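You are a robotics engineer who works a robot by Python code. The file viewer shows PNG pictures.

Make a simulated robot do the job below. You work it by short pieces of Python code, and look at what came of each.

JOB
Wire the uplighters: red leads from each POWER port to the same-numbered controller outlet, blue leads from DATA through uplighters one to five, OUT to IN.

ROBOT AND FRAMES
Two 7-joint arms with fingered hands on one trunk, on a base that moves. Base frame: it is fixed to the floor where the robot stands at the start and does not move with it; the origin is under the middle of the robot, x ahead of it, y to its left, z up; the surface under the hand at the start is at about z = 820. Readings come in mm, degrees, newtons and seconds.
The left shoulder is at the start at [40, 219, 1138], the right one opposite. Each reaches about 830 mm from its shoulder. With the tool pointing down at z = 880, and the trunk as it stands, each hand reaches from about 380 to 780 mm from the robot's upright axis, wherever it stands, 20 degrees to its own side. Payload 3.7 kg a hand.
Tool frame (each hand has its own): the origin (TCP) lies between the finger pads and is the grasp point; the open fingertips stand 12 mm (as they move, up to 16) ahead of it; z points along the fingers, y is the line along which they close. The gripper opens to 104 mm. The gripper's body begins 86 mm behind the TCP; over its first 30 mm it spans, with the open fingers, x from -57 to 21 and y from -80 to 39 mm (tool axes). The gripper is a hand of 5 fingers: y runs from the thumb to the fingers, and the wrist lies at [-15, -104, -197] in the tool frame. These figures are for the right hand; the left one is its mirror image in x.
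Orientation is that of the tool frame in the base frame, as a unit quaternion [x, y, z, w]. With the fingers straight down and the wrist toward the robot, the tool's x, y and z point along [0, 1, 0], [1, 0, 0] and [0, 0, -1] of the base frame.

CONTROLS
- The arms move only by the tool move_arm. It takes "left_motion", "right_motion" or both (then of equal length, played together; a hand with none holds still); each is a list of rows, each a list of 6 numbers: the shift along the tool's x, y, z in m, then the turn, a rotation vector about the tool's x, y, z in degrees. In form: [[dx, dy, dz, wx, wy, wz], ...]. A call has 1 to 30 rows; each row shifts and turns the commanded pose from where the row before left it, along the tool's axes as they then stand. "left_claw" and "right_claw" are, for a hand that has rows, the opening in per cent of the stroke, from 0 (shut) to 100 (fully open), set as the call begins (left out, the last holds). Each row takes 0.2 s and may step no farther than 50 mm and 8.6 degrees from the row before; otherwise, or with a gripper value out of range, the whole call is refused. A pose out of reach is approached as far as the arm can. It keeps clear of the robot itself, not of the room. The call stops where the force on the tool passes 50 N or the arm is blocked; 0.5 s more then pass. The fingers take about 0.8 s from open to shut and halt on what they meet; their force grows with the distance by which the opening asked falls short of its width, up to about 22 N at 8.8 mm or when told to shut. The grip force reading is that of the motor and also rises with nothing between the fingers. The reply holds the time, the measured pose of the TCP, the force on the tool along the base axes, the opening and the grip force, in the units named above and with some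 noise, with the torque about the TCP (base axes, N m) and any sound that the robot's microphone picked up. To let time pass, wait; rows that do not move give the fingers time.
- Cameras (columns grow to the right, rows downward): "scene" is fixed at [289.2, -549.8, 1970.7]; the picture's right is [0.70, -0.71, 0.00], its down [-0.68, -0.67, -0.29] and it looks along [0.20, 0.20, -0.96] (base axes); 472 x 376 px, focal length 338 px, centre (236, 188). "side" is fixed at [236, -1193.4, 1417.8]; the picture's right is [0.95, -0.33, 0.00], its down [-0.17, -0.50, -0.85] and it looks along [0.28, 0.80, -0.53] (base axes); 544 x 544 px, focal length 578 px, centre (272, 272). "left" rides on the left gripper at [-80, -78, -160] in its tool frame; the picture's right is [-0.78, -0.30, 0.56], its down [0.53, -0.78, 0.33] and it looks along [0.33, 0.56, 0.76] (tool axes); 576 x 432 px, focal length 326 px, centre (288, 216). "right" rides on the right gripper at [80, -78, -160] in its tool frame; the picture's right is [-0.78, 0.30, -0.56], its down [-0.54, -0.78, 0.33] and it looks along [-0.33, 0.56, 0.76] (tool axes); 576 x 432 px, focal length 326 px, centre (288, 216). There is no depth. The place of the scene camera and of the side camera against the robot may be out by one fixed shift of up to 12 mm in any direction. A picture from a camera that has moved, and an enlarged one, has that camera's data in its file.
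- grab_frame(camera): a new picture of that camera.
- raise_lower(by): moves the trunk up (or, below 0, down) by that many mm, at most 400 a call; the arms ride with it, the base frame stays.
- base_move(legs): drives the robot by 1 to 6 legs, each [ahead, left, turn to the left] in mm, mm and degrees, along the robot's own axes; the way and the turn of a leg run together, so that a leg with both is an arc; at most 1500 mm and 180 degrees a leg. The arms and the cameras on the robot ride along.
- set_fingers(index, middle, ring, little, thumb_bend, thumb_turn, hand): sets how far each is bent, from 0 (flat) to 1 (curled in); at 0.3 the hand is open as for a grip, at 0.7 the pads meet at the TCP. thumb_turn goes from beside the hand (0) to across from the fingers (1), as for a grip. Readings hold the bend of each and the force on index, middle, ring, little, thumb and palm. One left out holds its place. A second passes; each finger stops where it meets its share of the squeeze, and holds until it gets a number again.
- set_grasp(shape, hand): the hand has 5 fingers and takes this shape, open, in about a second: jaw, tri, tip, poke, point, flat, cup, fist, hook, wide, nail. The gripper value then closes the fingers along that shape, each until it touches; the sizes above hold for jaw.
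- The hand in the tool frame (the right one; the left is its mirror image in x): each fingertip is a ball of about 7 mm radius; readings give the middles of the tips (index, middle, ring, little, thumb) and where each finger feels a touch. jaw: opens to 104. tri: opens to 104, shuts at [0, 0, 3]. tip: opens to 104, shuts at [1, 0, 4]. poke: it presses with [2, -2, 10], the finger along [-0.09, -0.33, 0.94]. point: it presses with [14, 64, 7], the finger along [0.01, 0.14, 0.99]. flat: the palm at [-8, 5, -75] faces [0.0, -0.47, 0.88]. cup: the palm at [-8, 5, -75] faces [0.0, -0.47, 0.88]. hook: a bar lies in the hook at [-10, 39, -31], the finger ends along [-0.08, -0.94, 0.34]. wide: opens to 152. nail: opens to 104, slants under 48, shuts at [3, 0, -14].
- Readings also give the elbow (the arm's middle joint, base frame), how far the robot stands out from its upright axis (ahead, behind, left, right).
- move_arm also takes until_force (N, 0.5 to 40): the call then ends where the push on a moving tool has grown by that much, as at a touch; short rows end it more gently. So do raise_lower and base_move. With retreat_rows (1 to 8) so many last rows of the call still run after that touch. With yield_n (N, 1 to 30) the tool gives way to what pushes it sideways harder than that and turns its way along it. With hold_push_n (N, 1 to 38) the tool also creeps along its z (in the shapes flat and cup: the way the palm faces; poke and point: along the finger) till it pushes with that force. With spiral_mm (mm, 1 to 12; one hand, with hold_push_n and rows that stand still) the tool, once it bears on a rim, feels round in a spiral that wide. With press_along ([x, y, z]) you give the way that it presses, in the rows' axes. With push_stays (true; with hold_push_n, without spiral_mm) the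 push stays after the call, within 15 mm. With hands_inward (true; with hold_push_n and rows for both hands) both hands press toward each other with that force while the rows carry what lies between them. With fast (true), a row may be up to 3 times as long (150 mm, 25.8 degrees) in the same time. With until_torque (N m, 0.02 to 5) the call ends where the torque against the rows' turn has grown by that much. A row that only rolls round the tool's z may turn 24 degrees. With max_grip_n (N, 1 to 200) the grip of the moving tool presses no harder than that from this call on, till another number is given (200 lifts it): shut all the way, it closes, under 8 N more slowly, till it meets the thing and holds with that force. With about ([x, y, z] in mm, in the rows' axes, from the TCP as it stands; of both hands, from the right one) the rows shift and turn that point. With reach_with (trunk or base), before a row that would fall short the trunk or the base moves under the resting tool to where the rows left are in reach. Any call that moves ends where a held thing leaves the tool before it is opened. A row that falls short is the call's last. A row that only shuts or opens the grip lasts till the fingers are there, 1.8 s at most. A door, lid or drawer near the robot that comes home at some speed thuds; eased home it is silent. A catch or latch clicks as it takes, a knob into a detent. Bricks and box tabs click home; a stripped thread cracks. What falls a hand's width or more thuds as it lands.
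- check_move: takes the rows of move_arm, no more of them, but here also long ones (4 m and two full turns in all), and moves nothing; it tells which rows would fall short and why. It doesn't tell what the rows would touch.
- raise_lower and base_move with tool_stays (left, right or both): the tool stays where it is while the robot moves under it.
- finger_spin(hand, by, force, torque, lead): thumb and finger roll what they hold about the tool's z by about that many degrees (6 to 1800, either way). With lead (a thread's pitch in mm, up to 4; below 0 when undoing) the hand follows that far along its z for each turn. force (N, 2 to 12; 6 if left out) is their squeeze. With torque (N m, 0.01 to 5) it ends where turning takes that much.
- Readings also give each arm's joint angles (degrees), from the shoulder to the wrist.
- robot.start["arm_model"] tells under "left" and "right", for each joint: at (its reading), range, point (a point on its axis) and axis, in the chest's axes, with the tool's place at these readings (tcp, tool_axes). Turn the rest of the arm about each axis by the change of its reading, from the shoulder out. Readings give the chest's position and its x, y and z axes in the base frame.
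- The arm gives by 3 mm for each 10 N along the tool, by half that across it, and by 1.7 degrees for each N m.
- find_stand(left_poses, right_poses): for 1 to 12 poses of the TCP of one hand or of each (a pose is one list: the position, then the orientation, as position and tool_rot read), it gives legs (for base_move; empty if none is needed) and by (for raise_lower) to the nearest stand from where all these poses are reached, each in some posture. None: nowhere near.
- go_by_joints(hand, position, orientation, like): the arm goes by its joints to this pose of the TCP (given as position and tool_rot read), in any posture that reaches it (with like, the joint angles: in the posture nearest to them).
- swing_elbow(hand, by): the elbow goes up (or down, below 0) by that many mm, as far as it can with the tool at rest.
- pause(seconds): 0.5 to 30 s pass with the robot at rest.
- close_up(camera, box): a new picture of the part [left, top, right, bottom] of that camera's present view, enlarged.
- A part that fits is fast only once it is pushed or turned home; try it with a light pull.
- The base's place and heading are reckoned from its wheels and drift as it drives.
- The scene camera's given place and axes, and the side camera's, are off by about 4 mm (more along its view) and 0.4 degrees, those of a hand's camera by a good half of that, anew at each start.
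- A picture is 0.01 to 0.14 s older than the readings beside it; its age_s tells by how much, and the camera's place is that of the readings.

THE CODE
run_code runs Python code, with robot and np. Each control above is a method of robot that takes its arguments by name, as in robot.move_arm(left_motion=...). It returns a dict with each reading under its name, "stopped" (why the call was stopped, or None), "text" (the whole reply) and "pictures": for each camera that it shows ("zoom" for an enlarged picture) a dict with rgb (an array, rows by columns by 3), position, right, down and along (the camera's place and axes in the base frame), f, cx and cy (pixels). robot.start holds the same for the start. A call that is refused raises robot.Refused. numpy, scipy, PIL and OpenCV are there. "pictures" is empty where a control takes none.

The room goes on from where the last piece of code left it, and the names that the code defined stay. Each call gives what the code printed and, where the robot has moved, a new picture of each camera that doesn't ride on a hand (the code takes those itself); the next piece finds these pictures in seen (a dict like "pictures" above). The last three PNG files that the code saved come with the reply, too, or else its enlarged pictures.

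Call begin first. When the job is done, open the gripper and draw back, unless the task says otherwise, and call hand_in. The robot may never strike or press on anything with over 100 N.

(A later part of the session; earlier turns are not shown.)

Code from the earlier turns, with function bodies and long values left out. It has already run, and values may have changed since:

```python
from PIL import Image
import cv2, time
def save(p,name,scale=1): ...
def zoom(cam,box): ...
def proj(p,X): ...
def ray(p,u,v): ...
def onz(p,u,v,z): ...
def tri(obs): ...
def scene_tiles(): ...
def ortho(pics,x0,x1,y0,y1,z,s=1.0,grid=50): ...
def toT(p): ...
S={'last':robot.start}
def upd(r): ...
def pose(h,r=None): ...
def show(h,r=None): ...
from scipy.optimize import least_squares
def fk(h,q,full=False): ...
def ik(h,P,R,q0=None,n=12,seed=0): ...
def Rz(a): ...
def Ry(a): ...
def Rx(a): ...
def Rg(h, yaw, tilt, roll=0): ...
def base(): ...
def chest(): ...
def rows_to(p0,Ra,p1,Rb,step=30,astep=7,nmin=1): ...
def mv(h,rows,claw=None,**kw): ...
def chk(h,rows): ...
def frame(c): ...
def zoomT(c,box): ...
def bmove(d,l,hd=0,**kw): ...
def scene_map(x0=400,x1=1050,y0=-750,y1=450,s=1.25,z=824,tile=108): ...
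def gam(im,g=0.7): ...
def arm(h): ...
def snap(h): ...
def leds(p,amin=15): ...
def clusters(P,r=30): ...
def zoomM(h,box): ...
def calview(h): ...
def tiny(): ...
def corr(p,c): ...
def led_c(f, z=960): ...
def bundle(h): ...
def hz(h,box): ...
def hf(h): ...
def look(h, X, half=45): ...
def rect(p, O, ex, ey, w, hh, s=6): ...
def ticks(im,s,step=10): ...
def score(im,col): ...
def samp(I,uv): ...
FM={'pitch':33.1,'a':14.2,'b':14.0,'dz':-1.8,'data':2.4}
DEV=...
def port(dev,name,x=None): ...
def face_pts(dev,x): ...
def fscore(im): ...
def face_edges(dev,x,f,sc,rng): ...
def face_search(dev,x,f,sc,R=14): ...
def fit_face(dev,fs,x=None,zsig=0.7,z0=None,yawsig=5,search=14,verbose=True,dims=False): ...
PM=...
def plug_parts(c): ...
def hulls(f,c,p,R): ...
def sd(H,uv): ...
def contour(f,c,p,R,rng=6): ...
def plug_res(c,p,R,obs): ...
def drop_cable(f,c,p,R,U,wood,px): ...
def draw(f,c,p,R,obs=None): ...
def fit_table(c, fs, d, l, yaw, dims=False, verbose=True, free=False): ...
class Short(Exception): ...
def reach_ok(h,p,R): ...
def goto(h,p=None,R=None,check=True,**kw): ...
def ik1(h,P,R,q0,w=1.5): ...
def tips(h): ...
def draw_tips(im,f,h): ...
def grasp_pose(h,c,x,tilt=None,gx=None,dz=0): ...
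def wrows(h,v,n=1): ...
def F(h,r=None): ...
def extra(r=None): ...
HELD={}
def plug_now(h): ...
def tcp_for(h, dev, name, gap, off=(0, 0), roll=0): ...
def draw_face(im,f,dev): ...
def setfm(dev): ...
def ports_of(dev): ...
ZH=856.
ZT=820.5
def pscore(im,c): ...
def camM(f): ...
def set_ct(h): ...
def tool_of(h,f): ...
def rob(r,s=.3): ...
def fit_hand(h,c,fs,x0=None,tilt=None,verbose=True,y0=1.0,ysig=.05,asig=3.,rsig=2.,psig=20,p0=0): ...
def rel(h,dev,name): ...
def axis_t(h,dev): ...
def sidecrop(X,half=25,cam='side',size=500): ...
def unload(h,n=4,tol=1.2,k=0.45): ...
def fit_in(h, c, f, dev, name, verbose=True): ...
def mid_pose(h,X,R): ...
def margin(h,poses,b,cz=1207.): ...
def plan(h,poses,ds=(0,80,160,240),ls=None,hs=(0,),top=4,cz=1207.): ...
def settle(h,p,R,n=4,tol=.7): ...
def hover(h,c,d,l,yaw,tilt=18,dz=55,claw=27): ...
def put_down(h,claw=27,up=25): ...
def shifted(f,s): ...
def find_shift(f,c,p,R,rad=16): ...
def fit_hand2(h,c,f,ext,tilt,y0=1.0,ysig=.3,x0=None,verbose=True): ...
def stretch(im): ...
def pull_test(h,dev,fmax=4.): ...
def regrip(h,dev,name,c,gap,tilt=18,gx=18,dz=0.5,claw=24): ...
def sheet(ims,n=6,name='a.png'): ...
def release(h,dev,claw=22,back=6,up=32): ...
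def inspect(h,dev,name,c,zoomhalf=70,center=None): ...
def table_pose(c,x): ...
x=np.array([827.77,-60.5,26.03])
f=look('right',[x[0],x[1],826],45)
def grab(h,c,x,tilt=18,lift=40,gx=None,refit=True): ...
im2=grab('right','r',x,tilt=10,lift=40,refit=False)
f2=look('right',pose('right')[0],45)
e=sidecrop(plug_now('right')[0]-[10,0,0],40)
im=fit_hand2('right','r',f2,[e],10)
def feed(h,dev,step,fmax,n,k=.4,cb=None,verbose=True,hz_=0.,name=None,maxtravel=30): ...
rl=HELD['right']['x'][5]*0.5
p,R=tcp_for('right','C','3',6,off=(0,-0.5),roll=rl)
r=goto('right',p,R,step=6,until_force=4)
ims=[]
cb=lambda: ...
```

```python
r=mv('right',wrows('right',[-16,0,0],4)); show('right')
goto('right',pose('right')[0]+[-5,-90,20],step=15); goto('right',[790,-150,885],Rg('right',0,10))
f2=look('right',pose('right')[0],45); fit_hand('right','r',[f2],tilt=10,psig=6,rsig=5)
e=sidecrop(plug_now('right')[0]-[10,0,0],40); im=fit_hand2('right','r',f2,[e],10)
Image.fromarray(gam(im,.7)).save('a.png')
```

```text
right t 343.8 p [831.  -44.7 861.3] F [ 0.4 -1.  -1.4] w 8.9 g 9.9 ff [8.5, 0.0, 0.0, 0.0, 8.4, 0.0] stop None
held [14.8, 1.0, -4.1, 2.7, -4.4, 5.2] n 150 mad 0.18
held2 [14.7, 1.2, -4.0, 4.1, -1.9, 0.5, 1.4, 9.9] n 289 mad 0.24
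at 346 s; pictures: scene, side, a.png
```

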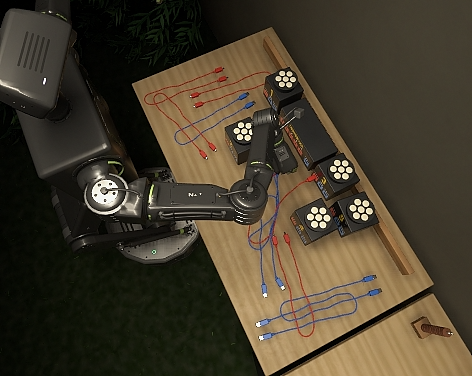

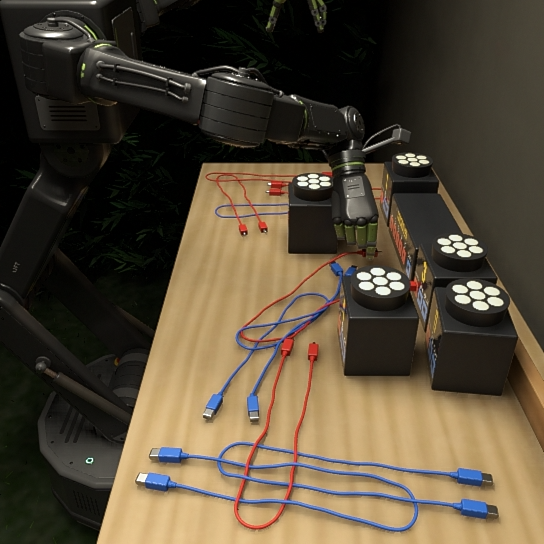

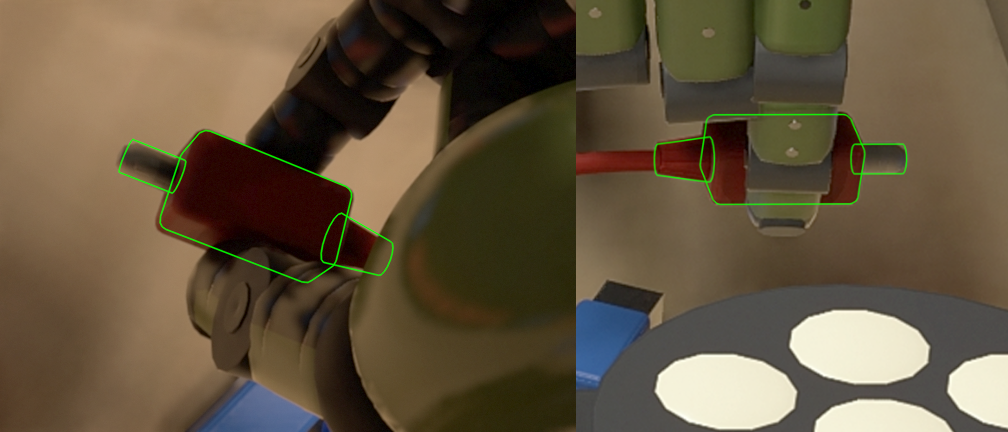

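```python
SH={}
def side_reg(dev,cam='side',center=None,half=75):
    X=DEV[dev][:3] if center is None else center
    f=look(cam,X,half); sc=fscore(f['rgb']); x=DEV[dev]; pts=[];wt=[];cs=[]
    for nm,(l,c) in ports_of(dev).items():
        for a in np.linspace(-11,11,5):
            for b in np.linspace(-11,11,5):
                if max(abs(a),abs(b))>7: pts.append([0,l+a,b+FM['dz']]);wt.append(1);cs.append(c)
        for a in np.linspace(-11,11,4):
            for q in [(16.5,a),(-16.5,a),(a,17),(a,-17)]: pts.append([0,l+q[0],q[1]+FM['dz']]);wt.append(-1);cs.append(c)
    pts=x[:3]+np.array(pts)@Rz(x[3]).T; wt=np.array(wt); cs=np.array(cs); best=(-1e9,)
    for a in np.arange(-14,14,.5):
        for b in np.arange(-8,20,1.):
            uv=proj(shifted(f,(a,b)),pts); v=np.where(cs=='r',samp(sc['r'],uv),samp(sc['b'],uv)); s=(np.clip(v,0,60)*wt).sum()
            if s>best[0]: best=(s,a,b)
    sh=np.array(best[1:]); P,N,C=face_pts(dev,x); n=Rz(x[3])[:,0]
    for rng in (2.5,1.5):
        g=shifted(f,sh); e=face_edges(dev,x,g,sc,rng); I=np.array([i for i,_ in e]); D=np.array([p for _,p in e])-g['position']
        def res(y):
            o=shifted(f,y)['position']; Xx=o+D*(((x[:3]-o)@n)/(D@n))[:,None]; return ((Xx-P[I])*N[I]).sum(1)
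        s=least_squares(res,sh,loss='soft_l1',f_scale=.3); sh=s.x
    SH[cam]=sh; print('reg',cam,dev,sh.round(2),'n',len(s.fun),'mad',np.median(np.abs(s.fun)).round(2)); return draw_face(f['rgb'].copy(),shifted(f,sh),dev)
def side_check(h,dev,name,cam='side',half=24,size=576):
    Rp=Rz(DEV[dev][3]); X=port(dev,name); sh=SH[cam]; f0=frame(cam)
    g=shifted(sidecrop(X-Rp[:,0]*12-f0['right']*sh[0]-f0['down']*sh[1],half,cam,size),sh); im=stretch(g['rgb']); c=HELD[h]['c']
    a,b=proj(g,X),proj(g,X-Rp[:,0]*45); t=(a-b)/np.linalg.norm(a-b); nrm=np.array([t[1],-t[0]]); px=g['f']/((X-g['position'])@g['along'])
    for k in np.arange(0,1,.04): q=a+(b-a)*k; cv2.circle(im,(int(q[0]),int(q[1])),1,(0,255,0),-1)
    for k in range(-8,9):
        q=a+nrm*k*px+t*4*px; cv2.line(im,tuple(q.astype(int)),tuple((q+t*(16 if k%2==0 else 7)).astype(int)),(0,255,0) if k==0 else (255,255,255),1)
        if k%2==0: cv2.putText(im,str(k),tuple((q+t*20+[0,4]).astype(int)),0,.45,(0,255,255),1)
    p,R=plug_now(h); r=rel(h,dev,name); pred=(proj(g,p+R[:,0]*PM[c]['nl'])-a)@nrm/px
    try:
        s=find_shift(g,c,p,R,7)
        for rng in (2,1.5):
            gg=shifted(g,s); f_,U,wood,pxx=drop_cable(gg,c,p,R,*contour(gg,c,p,R,rng)); k=(U-proj(gg,p-R[:,0]*1.5))@t<0
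            s=least_squares(lambda y:rob(plug_res(c,p,R,[(shifted(g,y),U[k],np.ones(k.sum(),bool),pxx)])),s).x
        gg=shifted(g,s); meas=(proj(gg,p+R[:,0]*PM[c]['nl'])-a)@nrm/px
        for H in hulls(gg,c,p,R): cv2.polylines(im,[np.round((H.points[H.vertices]-.5)*16).astype(np.int32)],True,(0,200,255),1,cv2.LINE_AA,4)
    except Exception as ex: meas=np.nan; print(ex)
    print('rel',r,'side: predicted',round(float(pred),1),'measured',round(float(meas),1)); S['sc']=(pred,meas); return im
im0=side_reg('C',center=port('C','4'))
rl=HELD['right']['x'][5]*0.5
p,R=tcp_for('right','C','3',8,off=(-1,-2),roll=rl); goto('right',p+[-10,-70,10],R)
r=goto('right',p,R,step=6,until_force=4); print(r['stopped']); print(settle('right',p,R))
im=side_check('right','C','3'); Image.fromarray(np.hstack([cv2.resize(im0,(576,576)),im])).save('a.png')
```

```text
reg side C [2.8 4.8] n 138 mad 0.36
None
[-0.2  0.2 -0.1]
rel [-8.2 -0.8 -2.2] side: predicted -2.4 measured 1.9
at 352 s; pictures: scene, side, a.png
```

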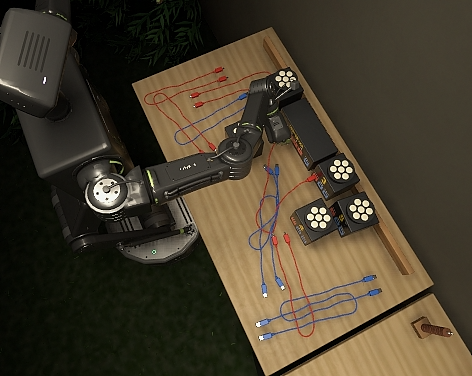

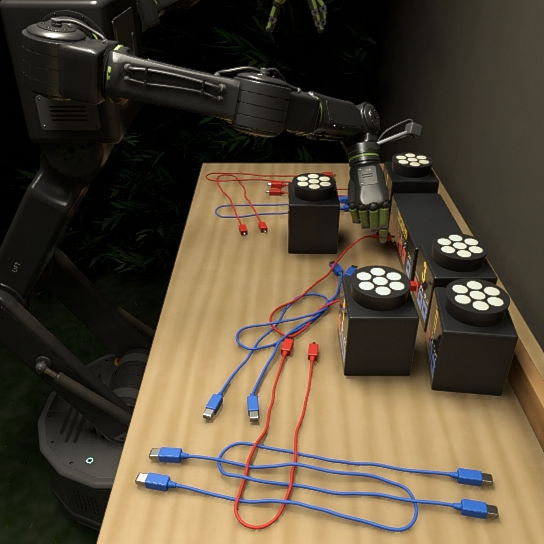

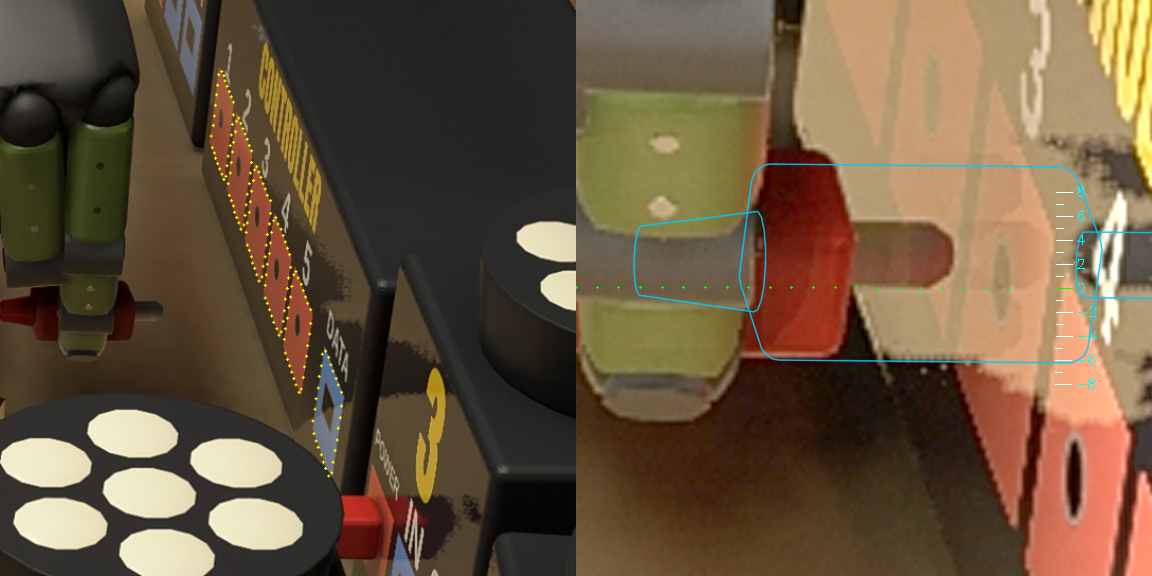

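```python
T=[upd(robot.pause(seconds=.5))['right_touch'] for i in range(4)]; print(np.mean([[t[0],t[4]] for t in T],0))
def side_check(h,dev,name,cam='side',half=20,size=400):
    Rp=Rz(DEV[dev][3]); X=port(dev,name); sh=SH[cam]; f0=frame(cam)
    g=shifted(sidecrop(X-Rp[:,0]*9-f0['right']*sh[0]-f0['down']*sh[1],half,cam,size),sh); im=stretch(g['rgb'])
    a,b=proj(g,X),proj(g,X-Rp[:,0]*45); t=(a-b)/np.linalg.norm(a-b); nrm=np.array([t[1],-t[0]]); px=g['f']/((X-g['position'])@g['along'])
    for k in np.arange(0,1,1/22.5): q=a+(b-a)*k; cv2.circle(im,(int(q[0]),int(q[1])),1,(0,255,0),-1)
    for k in range(-8,9):
        q=a+nrm*k*px+t*4*px; cv2.line(im,tuple(q.astype(int)),tuple((q+t*(14 if k%2==0 else 6)).astype(int)),(0,255,0) if k==0 else (255,255,255),1)
        if k%2==0: cv2.putText(im,str(k),tuple((q+t*18+[0,4]).astype(int)),0,.4,(0,255,255),1)
    return im
def nudge(h,dev,v,n=3,tol=.5):
    tgt=pose(h)[0]+Rz(DEV[dev][3])@np.array(v,float); mv(h,wrows(h,Rz(DEV[dev][3])@np.array(v,float),2))
    for i in range(n):
        e=tgt-pose(h)[0]
        if np.linalg.norm(e)<tol: break
        mv(h,wrows(h,e*0.6))
    return pose(h)[0]-tgt
print(nudge('right','C',[0,-1.0,-2.1])); ims=[side_check('right','C','3')]; print(rel('right','C','3'))
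def touch(h,dev,name,dist=12,f=2.):
    r=mv(h,wrows(h,Rz(DEV[dev][3])@[dist,0,0],int(dist/0.7)),until_force=f); st=r['stopped'] is not None
    r=mv(h,[[0]*6]*2); print('touch',st,'rel',rel(h,dev,name),'F',Rz(DEV[dev][3]).T@F(h),r[h+'_grip_force'])
touch('right','C','3'); ims.append(side_check('right','C','3'))
Image.fromarray(np.hstack(ims)).save('a.png')
```

```text
[[ 0.7  6.8  4.1]
 [ 0.7 -8.1  3.5]]
[-0.1 -0.3  0.2]
[-8.3 -2.1 -4.1]
touch True rel [-0.1 -1.5 -5.2] F [-1.1  0.  -0.7] 9.7
at 359 s; pictures: scene, side, a.png
```

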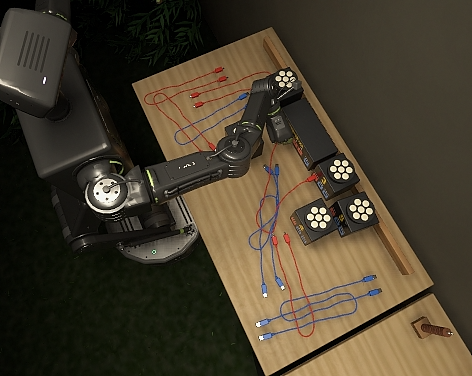

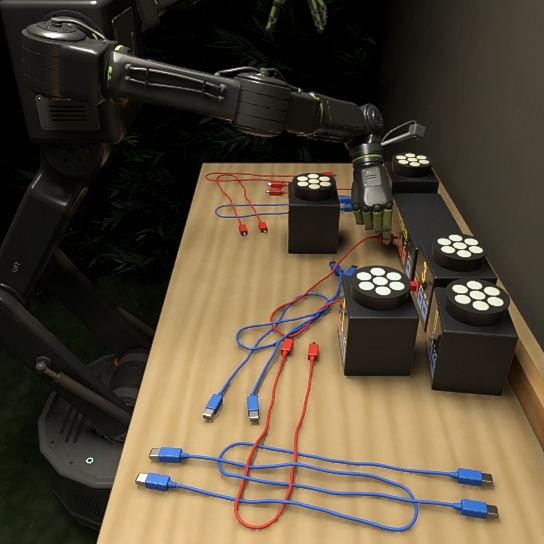

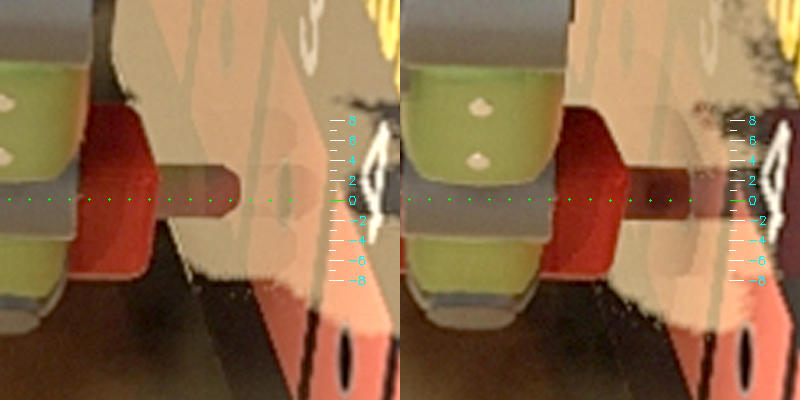

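```python
ims=[]; cb=lambda: ims.append(side_check('right','C','3',size=200))
log=feed('right','C',1.3,13.5,24,cb=cb,hz_=1,name='3'); sheet(ims,8)
```

```text
0 [-0.2 -3.4 -3.9] F [-2.3  0.1 -0.8] w 10.0 14.0 
1 [ 0.4 -1.  -4.5] F [-2.9  1.4 -0.1] w 9.5 22.2 
2 [ 0.5 -0.8 -4.5] F [-3.   0.9 -0.1] w 9.4 21.9 
3 [ 0.2 -1.5 -5.4] F [-5.1 -0.2 -0.1] w 9.5 21.8 
4 [ 3.  -1.1 -5.7] F [-5.8 -0.2  0.2] w 9.5 22.1 
5 [ 3.4  0.2 -5.7] F [-7.6 -0.1  0.3] w 9.4 22.0 
6 [ 4.  -0.7 -5. ] F [-9.7  0.1  0.5] w 9.5 21.9 
7 [ 4.2 -0.5 -5.4] F [-10.9   0.3   0.9] w 9.4 22.0 
8 [ 6.8  0.4 -6.7] F [-8.2  0.6  0. ] w 9.5 22.3 ['heard: snap']
9 [ 6.9  0.3 -5.6] F [-9.3  0.1 -0.1] w 9.5 22.1 
10 [ 8.3  0.  -7.5] F [-11.4   0.4   0.8] w 9.5 22.1 
11 [ 8.5  0.  -7.4] F [-12.8   0.3   0.8] w 9.5 22.1 
12 [ 8.9 -0.1 -7.3] F [-14.4   1.5  -0.6] w 9.4 21.9
at 371 s; pictures: scene, side, a.png
```

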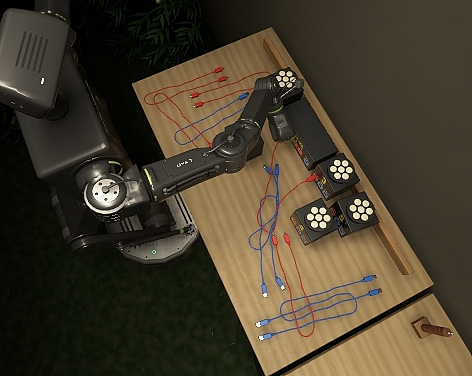

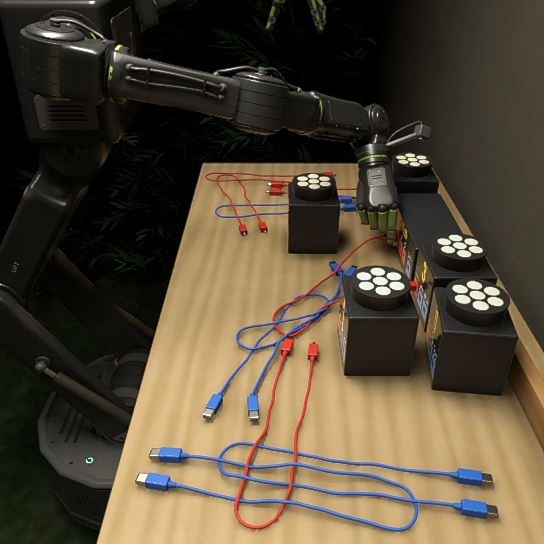

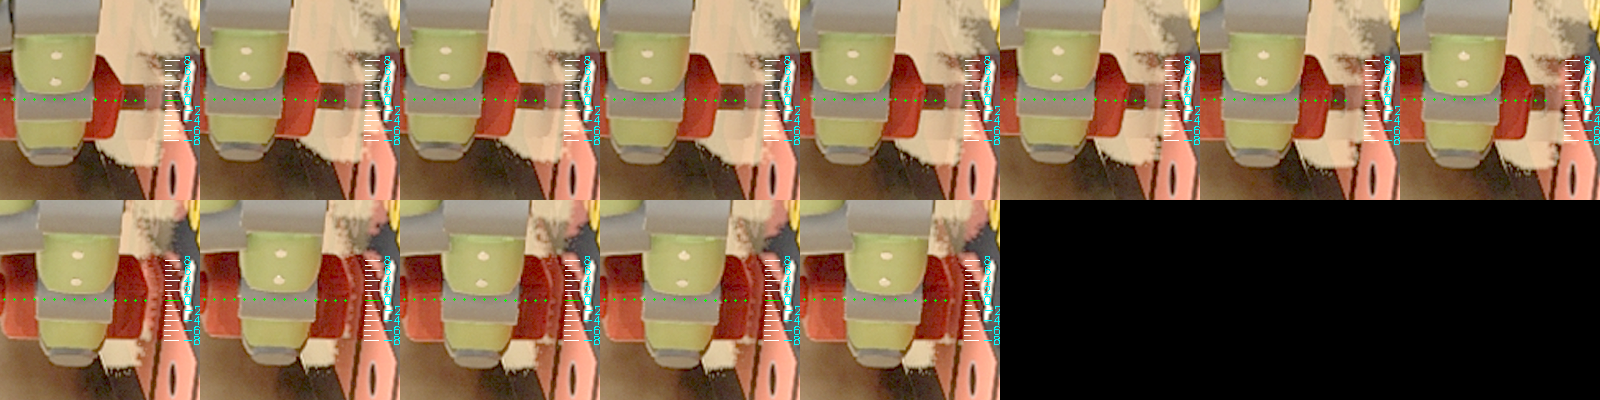

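```python
release('right','C',back=2); goto('right',pose('right')[0]+[-5,-85,0],step=10); goto('right',[770,-140,900],Rg('right',40,10))
x,g=inspect('right','C','3','r',85,port('C','4'))
goto('right',[720,-200,1000],Rg('right',40,18)); bmove(0,0,0)
save(g,'b.png'); Image.fromarray(scene_map()).save('a.png')
```

```text
face C [865.25, -43.99, 853.94, -0.48] n 115 mad 0.07
in port C 3 gap,l,z,yaw,pitch,roll [0.8, -0.0, 0.0, -0.7, -0.2, -1.8] n 77 mad 0.08
base [-2.4 -7.7 -0.3] None
at 387 s; pictures: scene, side, b.png, a.png
```

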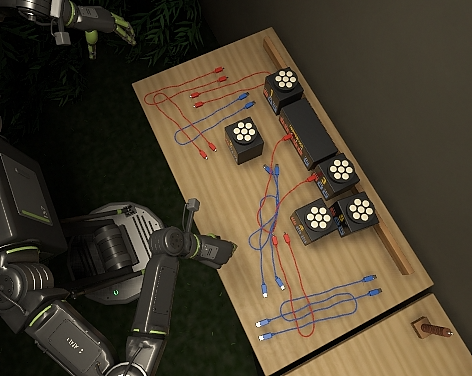

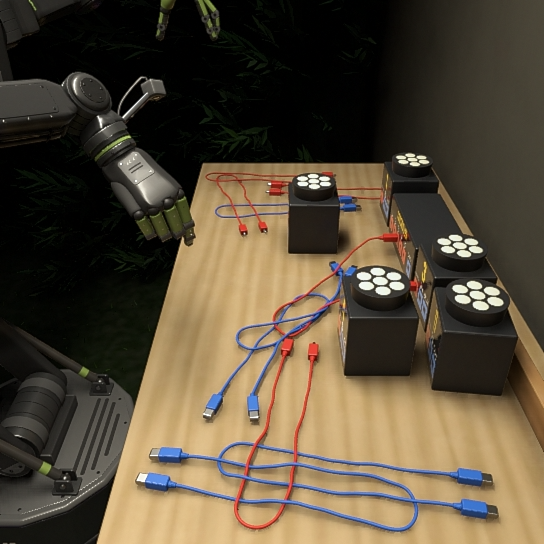

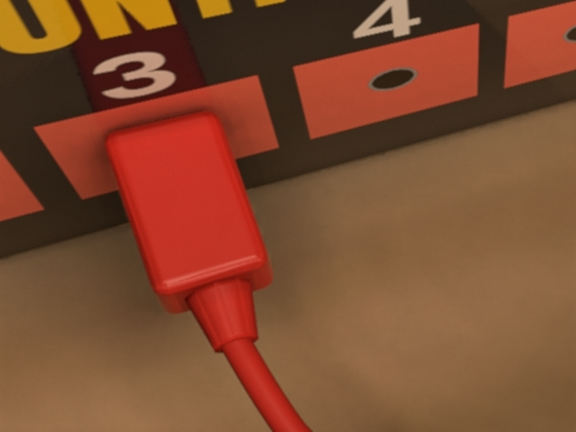

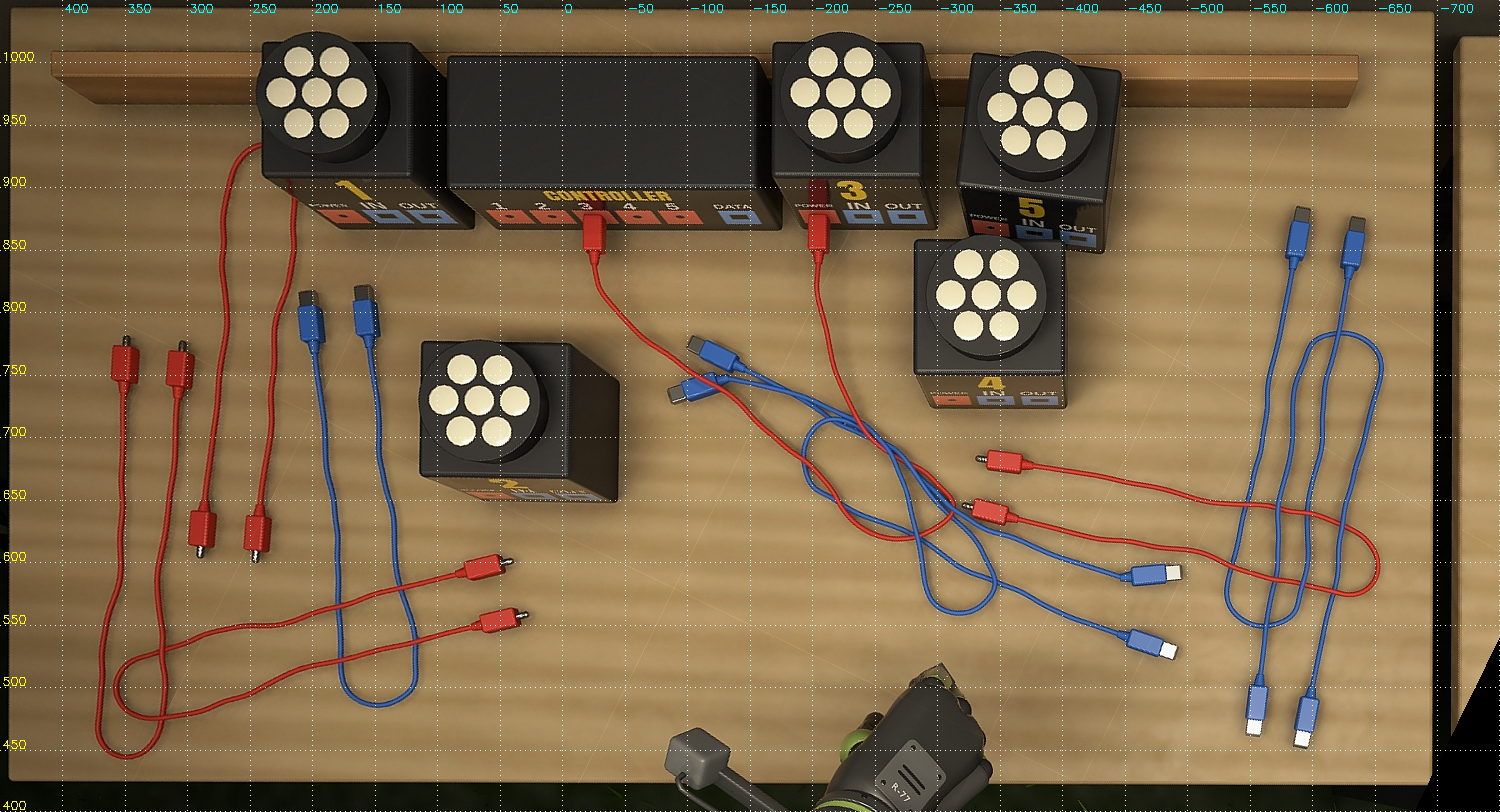

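```python
HOME={'1':None}
bmove(200,-90,0)
goto('right',[600,-380,930],Rg('right',50,10)); arm('right')
g0=look('right',DEV['4'][:3],70); DEV['4']=fit_face('4',[g0],zsig=1,z0=ZH); HOME['4']=DEV['4'].copy()
goto('right',[640,-360,1010],Rg('right',10,5))
r=upd(robot.set_grasp(shape='wide',hand='right')); r=mv('right',[[0]*6]*3,claw=100); print(r['right_fingertips'],r['right_gripper_width'])
c4=DEV['4'][:3]+Rz(DEV['4'][3])@[48,0,0]
goto('right',[c4[0]+8,c4[1],985],Rg('right',DEV['4'][3],0)); arm('right')
Image.fromarray(np.hstack([draw_face(g0['rgb'].copy(),g0,'4'),hf('right')['rgb'],look('side',pose('right')[0],130)['rgb'][56:488]])).save('a.png')
```

```text
base [200.8 -81.6   0.1] None
goto short right [ 1.3 -1.1 -2.6] 0.3 []
right q [  93.2   70.9 -115.2  135.4 -144.6   79.4  -61.2] elbow [ 360.  -601.1 1205.8] chest [ 200.2  -85.  1207.3]
face 4 [719.54, -356.88, 857.84, -0.55] n 86 mad 0.1
goto short right [-0.9  0.3  3.4] 0.2 []
[[6.2, 82.3, -14.2], [-11.1, 83.4, -12.8], [-26.6, 83.0, -17.3], [-46.1, 78.5, -38.5], [0.0, -83.2, -16.3]] 151.3
right q [  99.1   25.4 -112.3   69.4 -103.3  100.8  -48.3] elbow [ 528.  -425.4 1250.4] chest [ 199.8  -85.9 1210.6]
at 396 s; pictures: scene, side, a.png
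```

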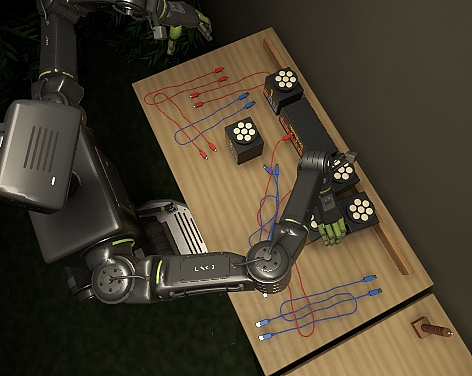

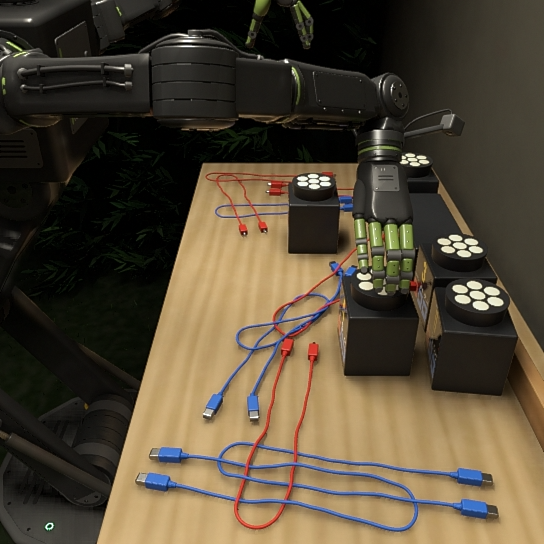

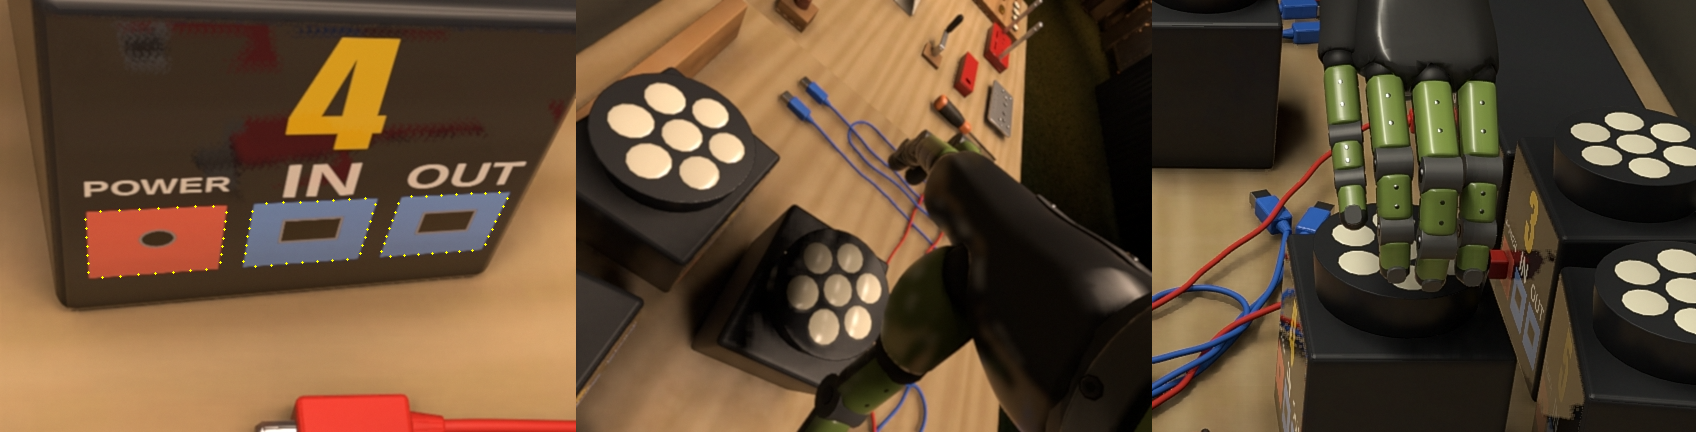

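```python
r=goto('right',[c4[0]+8,c4[1],890],step=5,until_force=4); show('right')
if r['stopped']: r=mv('right',wrows('right',[0,0,4]))
r=mv('right',[[0]*6]*10,claw=0); show('right'); print(r['right_fingertips'],r['right_touch'])
a=look('side',pose('right')[0],110)['rgb'][56:488]
for i in range(5):
    r=mv('right',wrows('right',[0,0,2.5],1)+[[0]*6]*3); print(pose('right')[0],F('right'),r['right_gripper_width'],r['right_grip_force'],extra())
Image.fromarray(np.hstack([a,look('side',pose('right')[0],110)['rgb'][56:488],hf('right')['rgb']])).save('a.png')
```

```text
STOP stopped in row 18 (right hand): the force on the tool changed by as much as was asked; the commanded pose now lies on the row's line, as far along as the tool got
right t 399.8 p [ 775.2 -356.8  910.6] F [0.7 0.9 1.7] w 151.7 g 0.1 ff [0.0, 0.0, 0.0, 0.0, 2.8, 0.0] stop stopped in row 18 (right hand): the force on the tool changed by as much as was asked; the commanded pose now lies on the row's line, as far along as the tool got
right t 404.0 p [ 775.2 -362.   915.7] F [-1.2 -7.7  5.7] w 109.7 g 21.4 ff [17.8, 9.2, 4.4, 0.0, 23.0, 0.0] stop None
[[5.5, 59.1, 2.1], [-11.0, 55.9, 3.9], [-28.4, 55.9, 1.4], [-43.3, 56.5, -18.5], [0.4, -65.7, -2.1]] [[7.2, 51.1, -12.9], [-11.0, 50.6, 4.5], [-27.4, 51.2, 0.7], None, [0.4, -60.0, -14.5]]
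[ 774.8 -362.1  917.3] [-0.5 -8.2  1.3] 108.5 21.8 []
[ 774.9 -362.   917.5] [-1.6 -6.9 -2.5] 108.7 22.1 []
[ 774.7 -361.9  917.8] [-1.4 -6.9 -5.3] 108.8 22.0 []
[ 774.9 -360.7  918.8] [ -2.1  -5.3 -10.9] 108.8 21.7 []
[ 774.7 -360.4  919. ] [ -1.6  -4.8 -13. ] 108.7 22.0 []
at 409 s; pictures: scene, side, a.png
```

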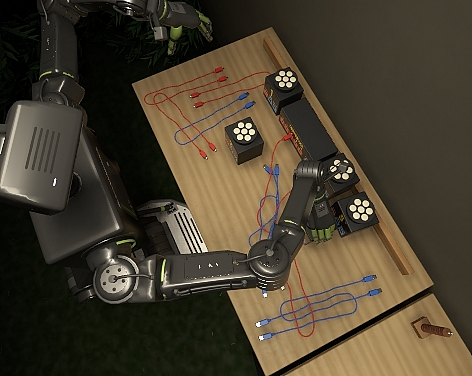

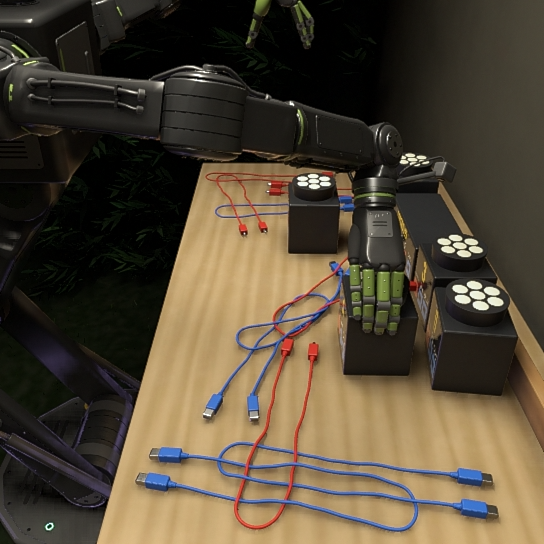

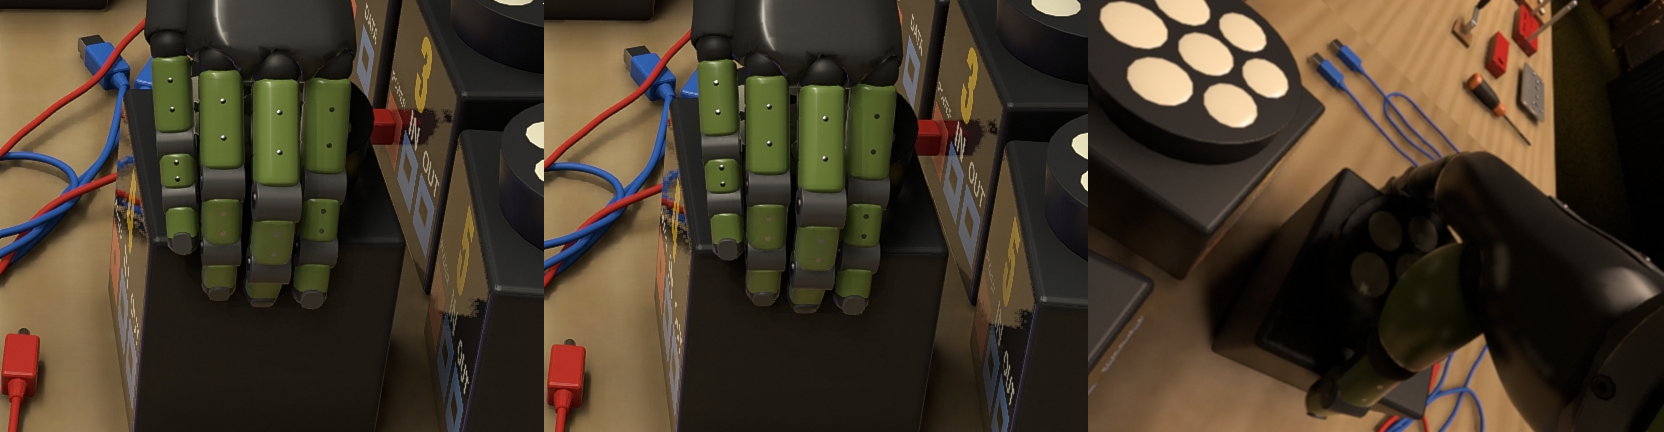

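```python
for i in range(7):
    f=F('right'); r=mv('right',wrows('right',[f[0]*.3,f[1]*.3,2.5],1)+[[0]*6]*3); print(pose('right')[0],F('right'),r['right_gripper_width'],r['right_grip_force'],r['right_touch'][0],extra())
    if F('right')[2]<-27 or abs(F('right')[2]-f[2])<0.5: break
Image.fromarray(np.hstack([a,look('side',pose('right')[0]-[0,0,30],110)['rgb'][56:488]])).save('a.png')
```

```text
[ 773.2 -362.6  921.4] [ -0.7  -2.9 -13.6] 105.0 22.2 [6.7, 49.5, -7.8] []
[ 773.9 -362.4  925.1] [ -2.   -0.5 -16.9] 104.4 21.9 [6.8, 48.1, -4.6] []
[ 776.8 -362.4  940.4] [-0.1 -4.3  0.4] 81.9 22.6 [8.4, 46.6, 10.9] []
[ 776.9 -362.3  940.4] [ 1.8 -1.2  2.7] 93.2 21.6 [8.0, 48.0, 10.8] []
[ 776.8 -362.5  940.5] [ 2.9 -0.1 -0.7] 93.1 22.0 [9.8, 47.7, 10.8] []
[ 776.7 -362.5  940.6] [ 2.4  0.2 -4.9] 93.8 22.1 [9.7, 48.1, 12.0] []
[ 776.9 -362.4  940.7] [ 0.8  0.  -7.8] 93.8 22.1 [9.9, 47.6, 11.0] []
at 416 s; pictures: scene, side, a.png
```

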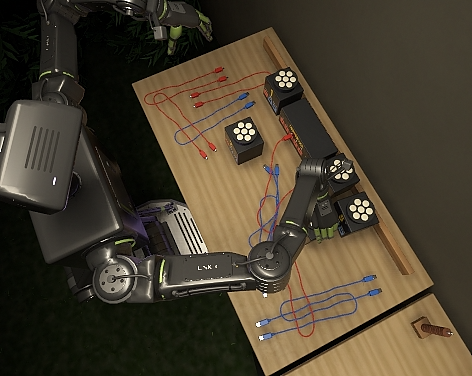

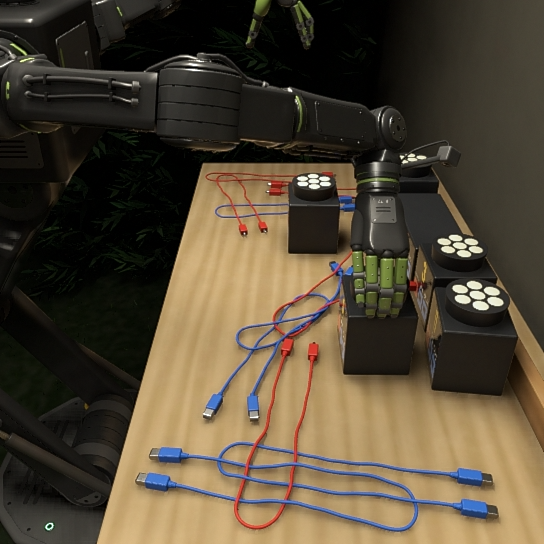

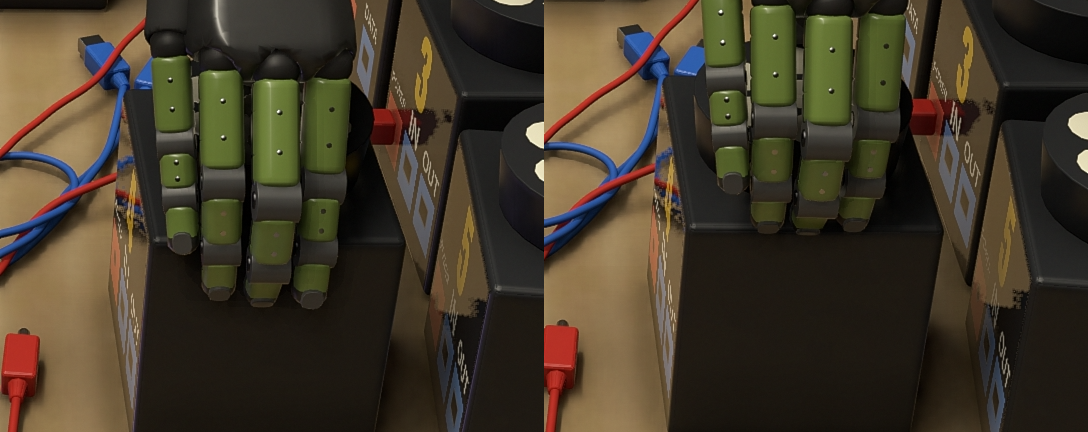

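```python
r=mv('right',wrows('right',[0,0,-4])); r=mv('right',[[0]*6]*6,claw=100); goto('right',[775,-357,1000]); 
r=upd(robot.set_fingers(index=.2,middle=.2,ring=.2,little=.9,thumb_bend=.9,hand='right')); print(r['right_fingertips'],r['right_bend'])
Rp_=Rg('right',0,0,-8); ft=np.array(r['right_fingertips']); tipc=ft[:3].mean(0); print((ft-tipc)@Rp_.T)
X=np.array([768,-302+22,990]); goto('right',X-Rp_@tipc,Rp_); arm('right')
Image.fromarray(np.hstack([look('side',X,130)['rgb'][56:488],hf('right')['rgb']])).save('a.png')
```

```text
goto short right [-0.5  1.4 -2.8] 0.2 []
[[7.0, 68.7, -2.2], [-10.5, 75.0, 0.5], [-28.8, 73.0, -4.9], [-54.1, 43.1, -13.4], [-6.4, -1.9, 0.0]] [0.24, 0.21, 0.2, 0.42, 0.81, 1.0]
[[ 17.8   3.5  -0.5]
 [  0.3  -3.1  -2.3]
 [-18.   -0.4   2.8]
 [-43.3  30.4   7. ]
 [  4.4  73.1 -12.5]]
right q [  93.6   -1.7 -111.9   48.9 -102.9  109.6  -44.1] elbow [ 553.5 -279.1 1227.9] chest [ 202.   -84.6 1213.8]
at 424 s; pictures: scene, side, a.png
```

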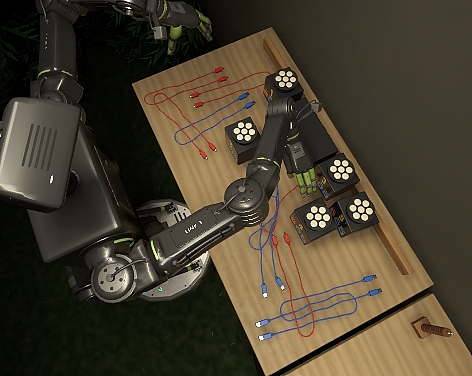

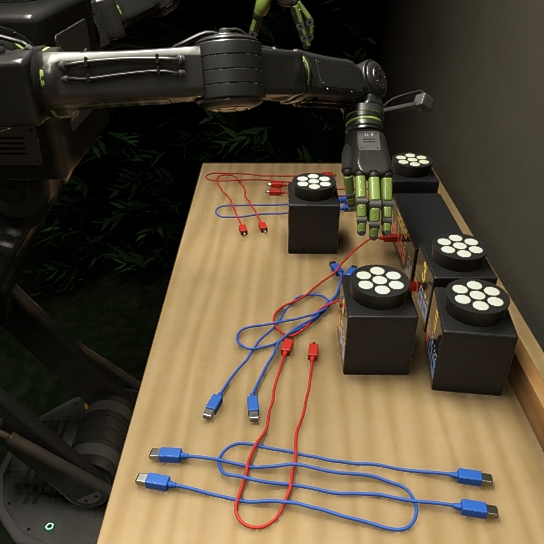

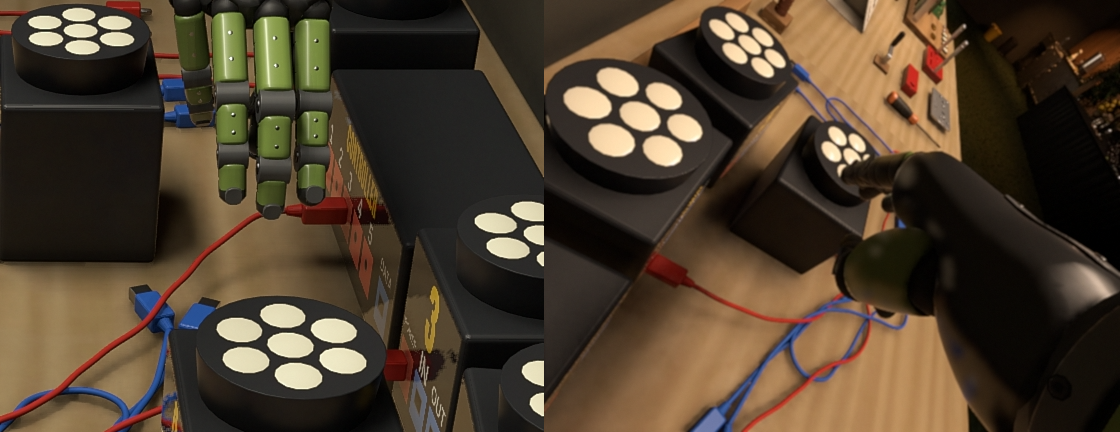

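```python
r=upd(robot.set_fingers(index=.19,middle=.3,ring=.2,little=.6,thumb_bend=.95,hand='right')); r=upd(robot.pause(seconds=1)); ft=np.array(r['right_fingertips']); tipc=ft[[0,2]].mean(0); print((ft-tipc)@Rp_.T)
X=np.array([768,-302+22,866]); r=goto('right',X-Rp_@tipc+[0,0,60],Rp_); r=goto('right',X-Rp_@tipc,Rp_,step=5,until_force=4); show('right')
r=mv('right',wrows('right',[0,-25,0],25),until_force=4); show('right')
for i in range(10):
    r=mv('right',wrows('right',[0,-2.5,0],2)+[[0]*6]*2); print(pose('right')[0],F('right'),r['right_finger forces'],r['right_bend'][:3],extra())
    if F('right')[1]>28: break
Image.fromarray(np.hstack([look('side',X,130)['rgb'][56:488],hf('right')['rgb']])).save('a.png')
```

```text
[[ 18.6  -0.3   0.4]
 [ -0.8  13.2 -11.3]
 [-18.6   0.3  -0.4]
 [-31.8  51.3   0. ]
 [  6.3  48.8   2.6]]
right t 430.9 p [ 780.2 -209.8  849.6] F [0.1 0.4 0.1] w 35.5 g 0.1 ff [0.1, 0.1, 0.0, 0.0, 0.1, 0.0] stop None
right t 434.8 p [ 779.5 -220.3  850.8] F [-0.7  6.  -1.1] w 35.3 g 2.8 ff [2.4, 0.0, 3.4, 0.0, 0.0, 0.0] stop stopped in row 17 (right hand): the force on the tool changed by as much as was asked; the commanded pose now lies on the row's line, as far along as the tool got
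[ 779.7 -221.5  851.9] [-0.6  7.3  1.3] [3.7, 0.0, 3.9, 0.1, 0.0, 0.0] [0.2, 0.3, 0.2] []
[ 778.2 -222.7  851.9] [-1.5 10.3  1.9] [5.9, 0.0, 3.8, 0.0, 0.1, 0.0] [0.21, 0.3, 0.21] []
[ 778.4 -223.   850. ] [-0.7 13.   1.4] [4.3, 0.0, 3.9, 0.0, 0.1, 0.0] [0.19, 0.3, 0.19] []
[ 776.7 -227.   850.5] [-2.1  7.8  2.1] [3.3, 0.1, 6.6, 0.0, 0.1, 0.0] [0.2, 0.3, 0.2] []
[ 776.7 -227.7  851.1] [-1.8 10.6  2. ] [3.6, 0.0, 8.5, 0.1, 0.0, 0.0] [0.21, 0.3, 0.21] []
[ 776.6 -230.7  849.7] [-2.  12.4  1.9] [8.4, 0.0, 3.8, 0.0, 0.0, 0.0] [0.2, 0.3, 0.2] []
[ 775.  -232.6  850.6] [-1.6 13.3  2.7] [7.2, 0.0, 6.9, 0.0, 0.0, 0.1] [0.21, 0.3, 0.21] []
[ 777.1 -235.2  851. ] [ 0.5 14.1  2.3] [6.0, 0.1, 8.5, 0.0, 0.0, 0.0] [0.21, 0.3, 0.21] []
[ 775.4 -239.3  850.5] [-1.6 13.   1.3] [1.8, 0.0, 7.2, 0.0, 0.0, 0.1] [0.21, 0.3, 0.21] []
[ 776.1 -239.9  849.8] [ 1.5 13.   2.1] [4.2, 0.1, 9.2, 0.0, 0.0, 0.1] [0.22, 0.3, 0.22] []
at 448 s; pictures: scene, side, a.png
```

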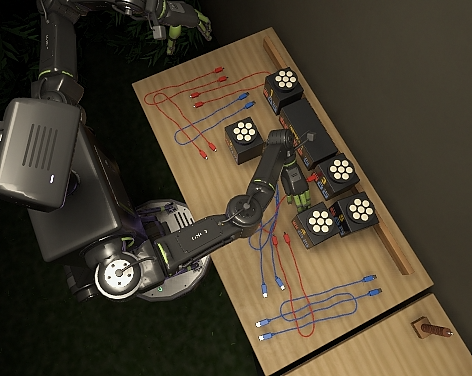

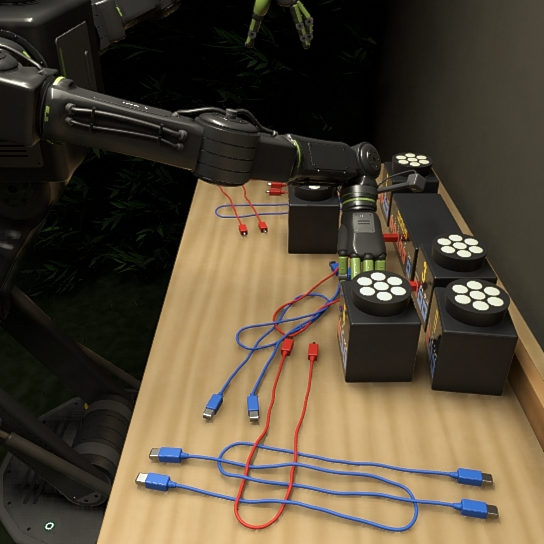

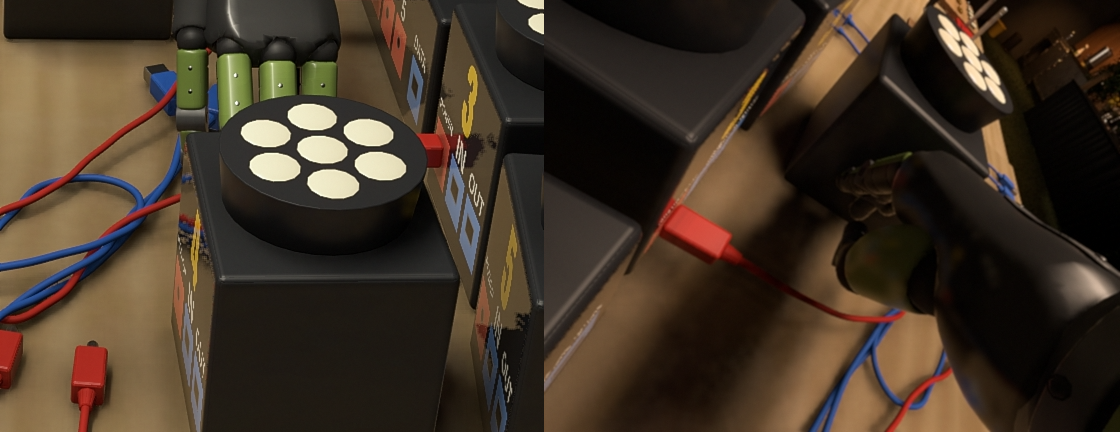

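```python
for i in range(3):
    r=mv('right',wrows('right',[-6.5,-48,0],12),until_force=12); print(pose('right')[0],F('right'),r['stopped'],extra())
    if r['stopped']: break
r=mv('right',wrows('right',[0,22,0],4)); goto('right',pose('right')[0]+[0,0,150])
r=upd(robot.set_grasp(shape='tip',hand='right')); mv('right',[[0]*6]*3,27)
goto('right',[640,-360,1010],Rg('right',50,10)); bmove(60,-150,0)
Image.fromarray(scene_map(420,1020,-720,120,1.7)).save('a.png')
```

```text
[ 775.2 -255.4  850.8] [ 4.1  7.4 -3. ] stopped in row 7 (right hand): the force on the tool changed by as much as was asked; the commanded pose now lies on the row's line, as far along as the tool got ["stopped in row 7 (right hand): the force on the tool changed by as much as was asked; the commanded pose now lies on the row's line, as far along as the tool got"]
goto short right [-2.6  0.6  1.8] 0.3 []
goto short right [ 2.5  0.1 -1.8] 0.3 []
base [  55.9 -152.3    0. ] None
at 460 s; pictures: scene, side, a.png
```

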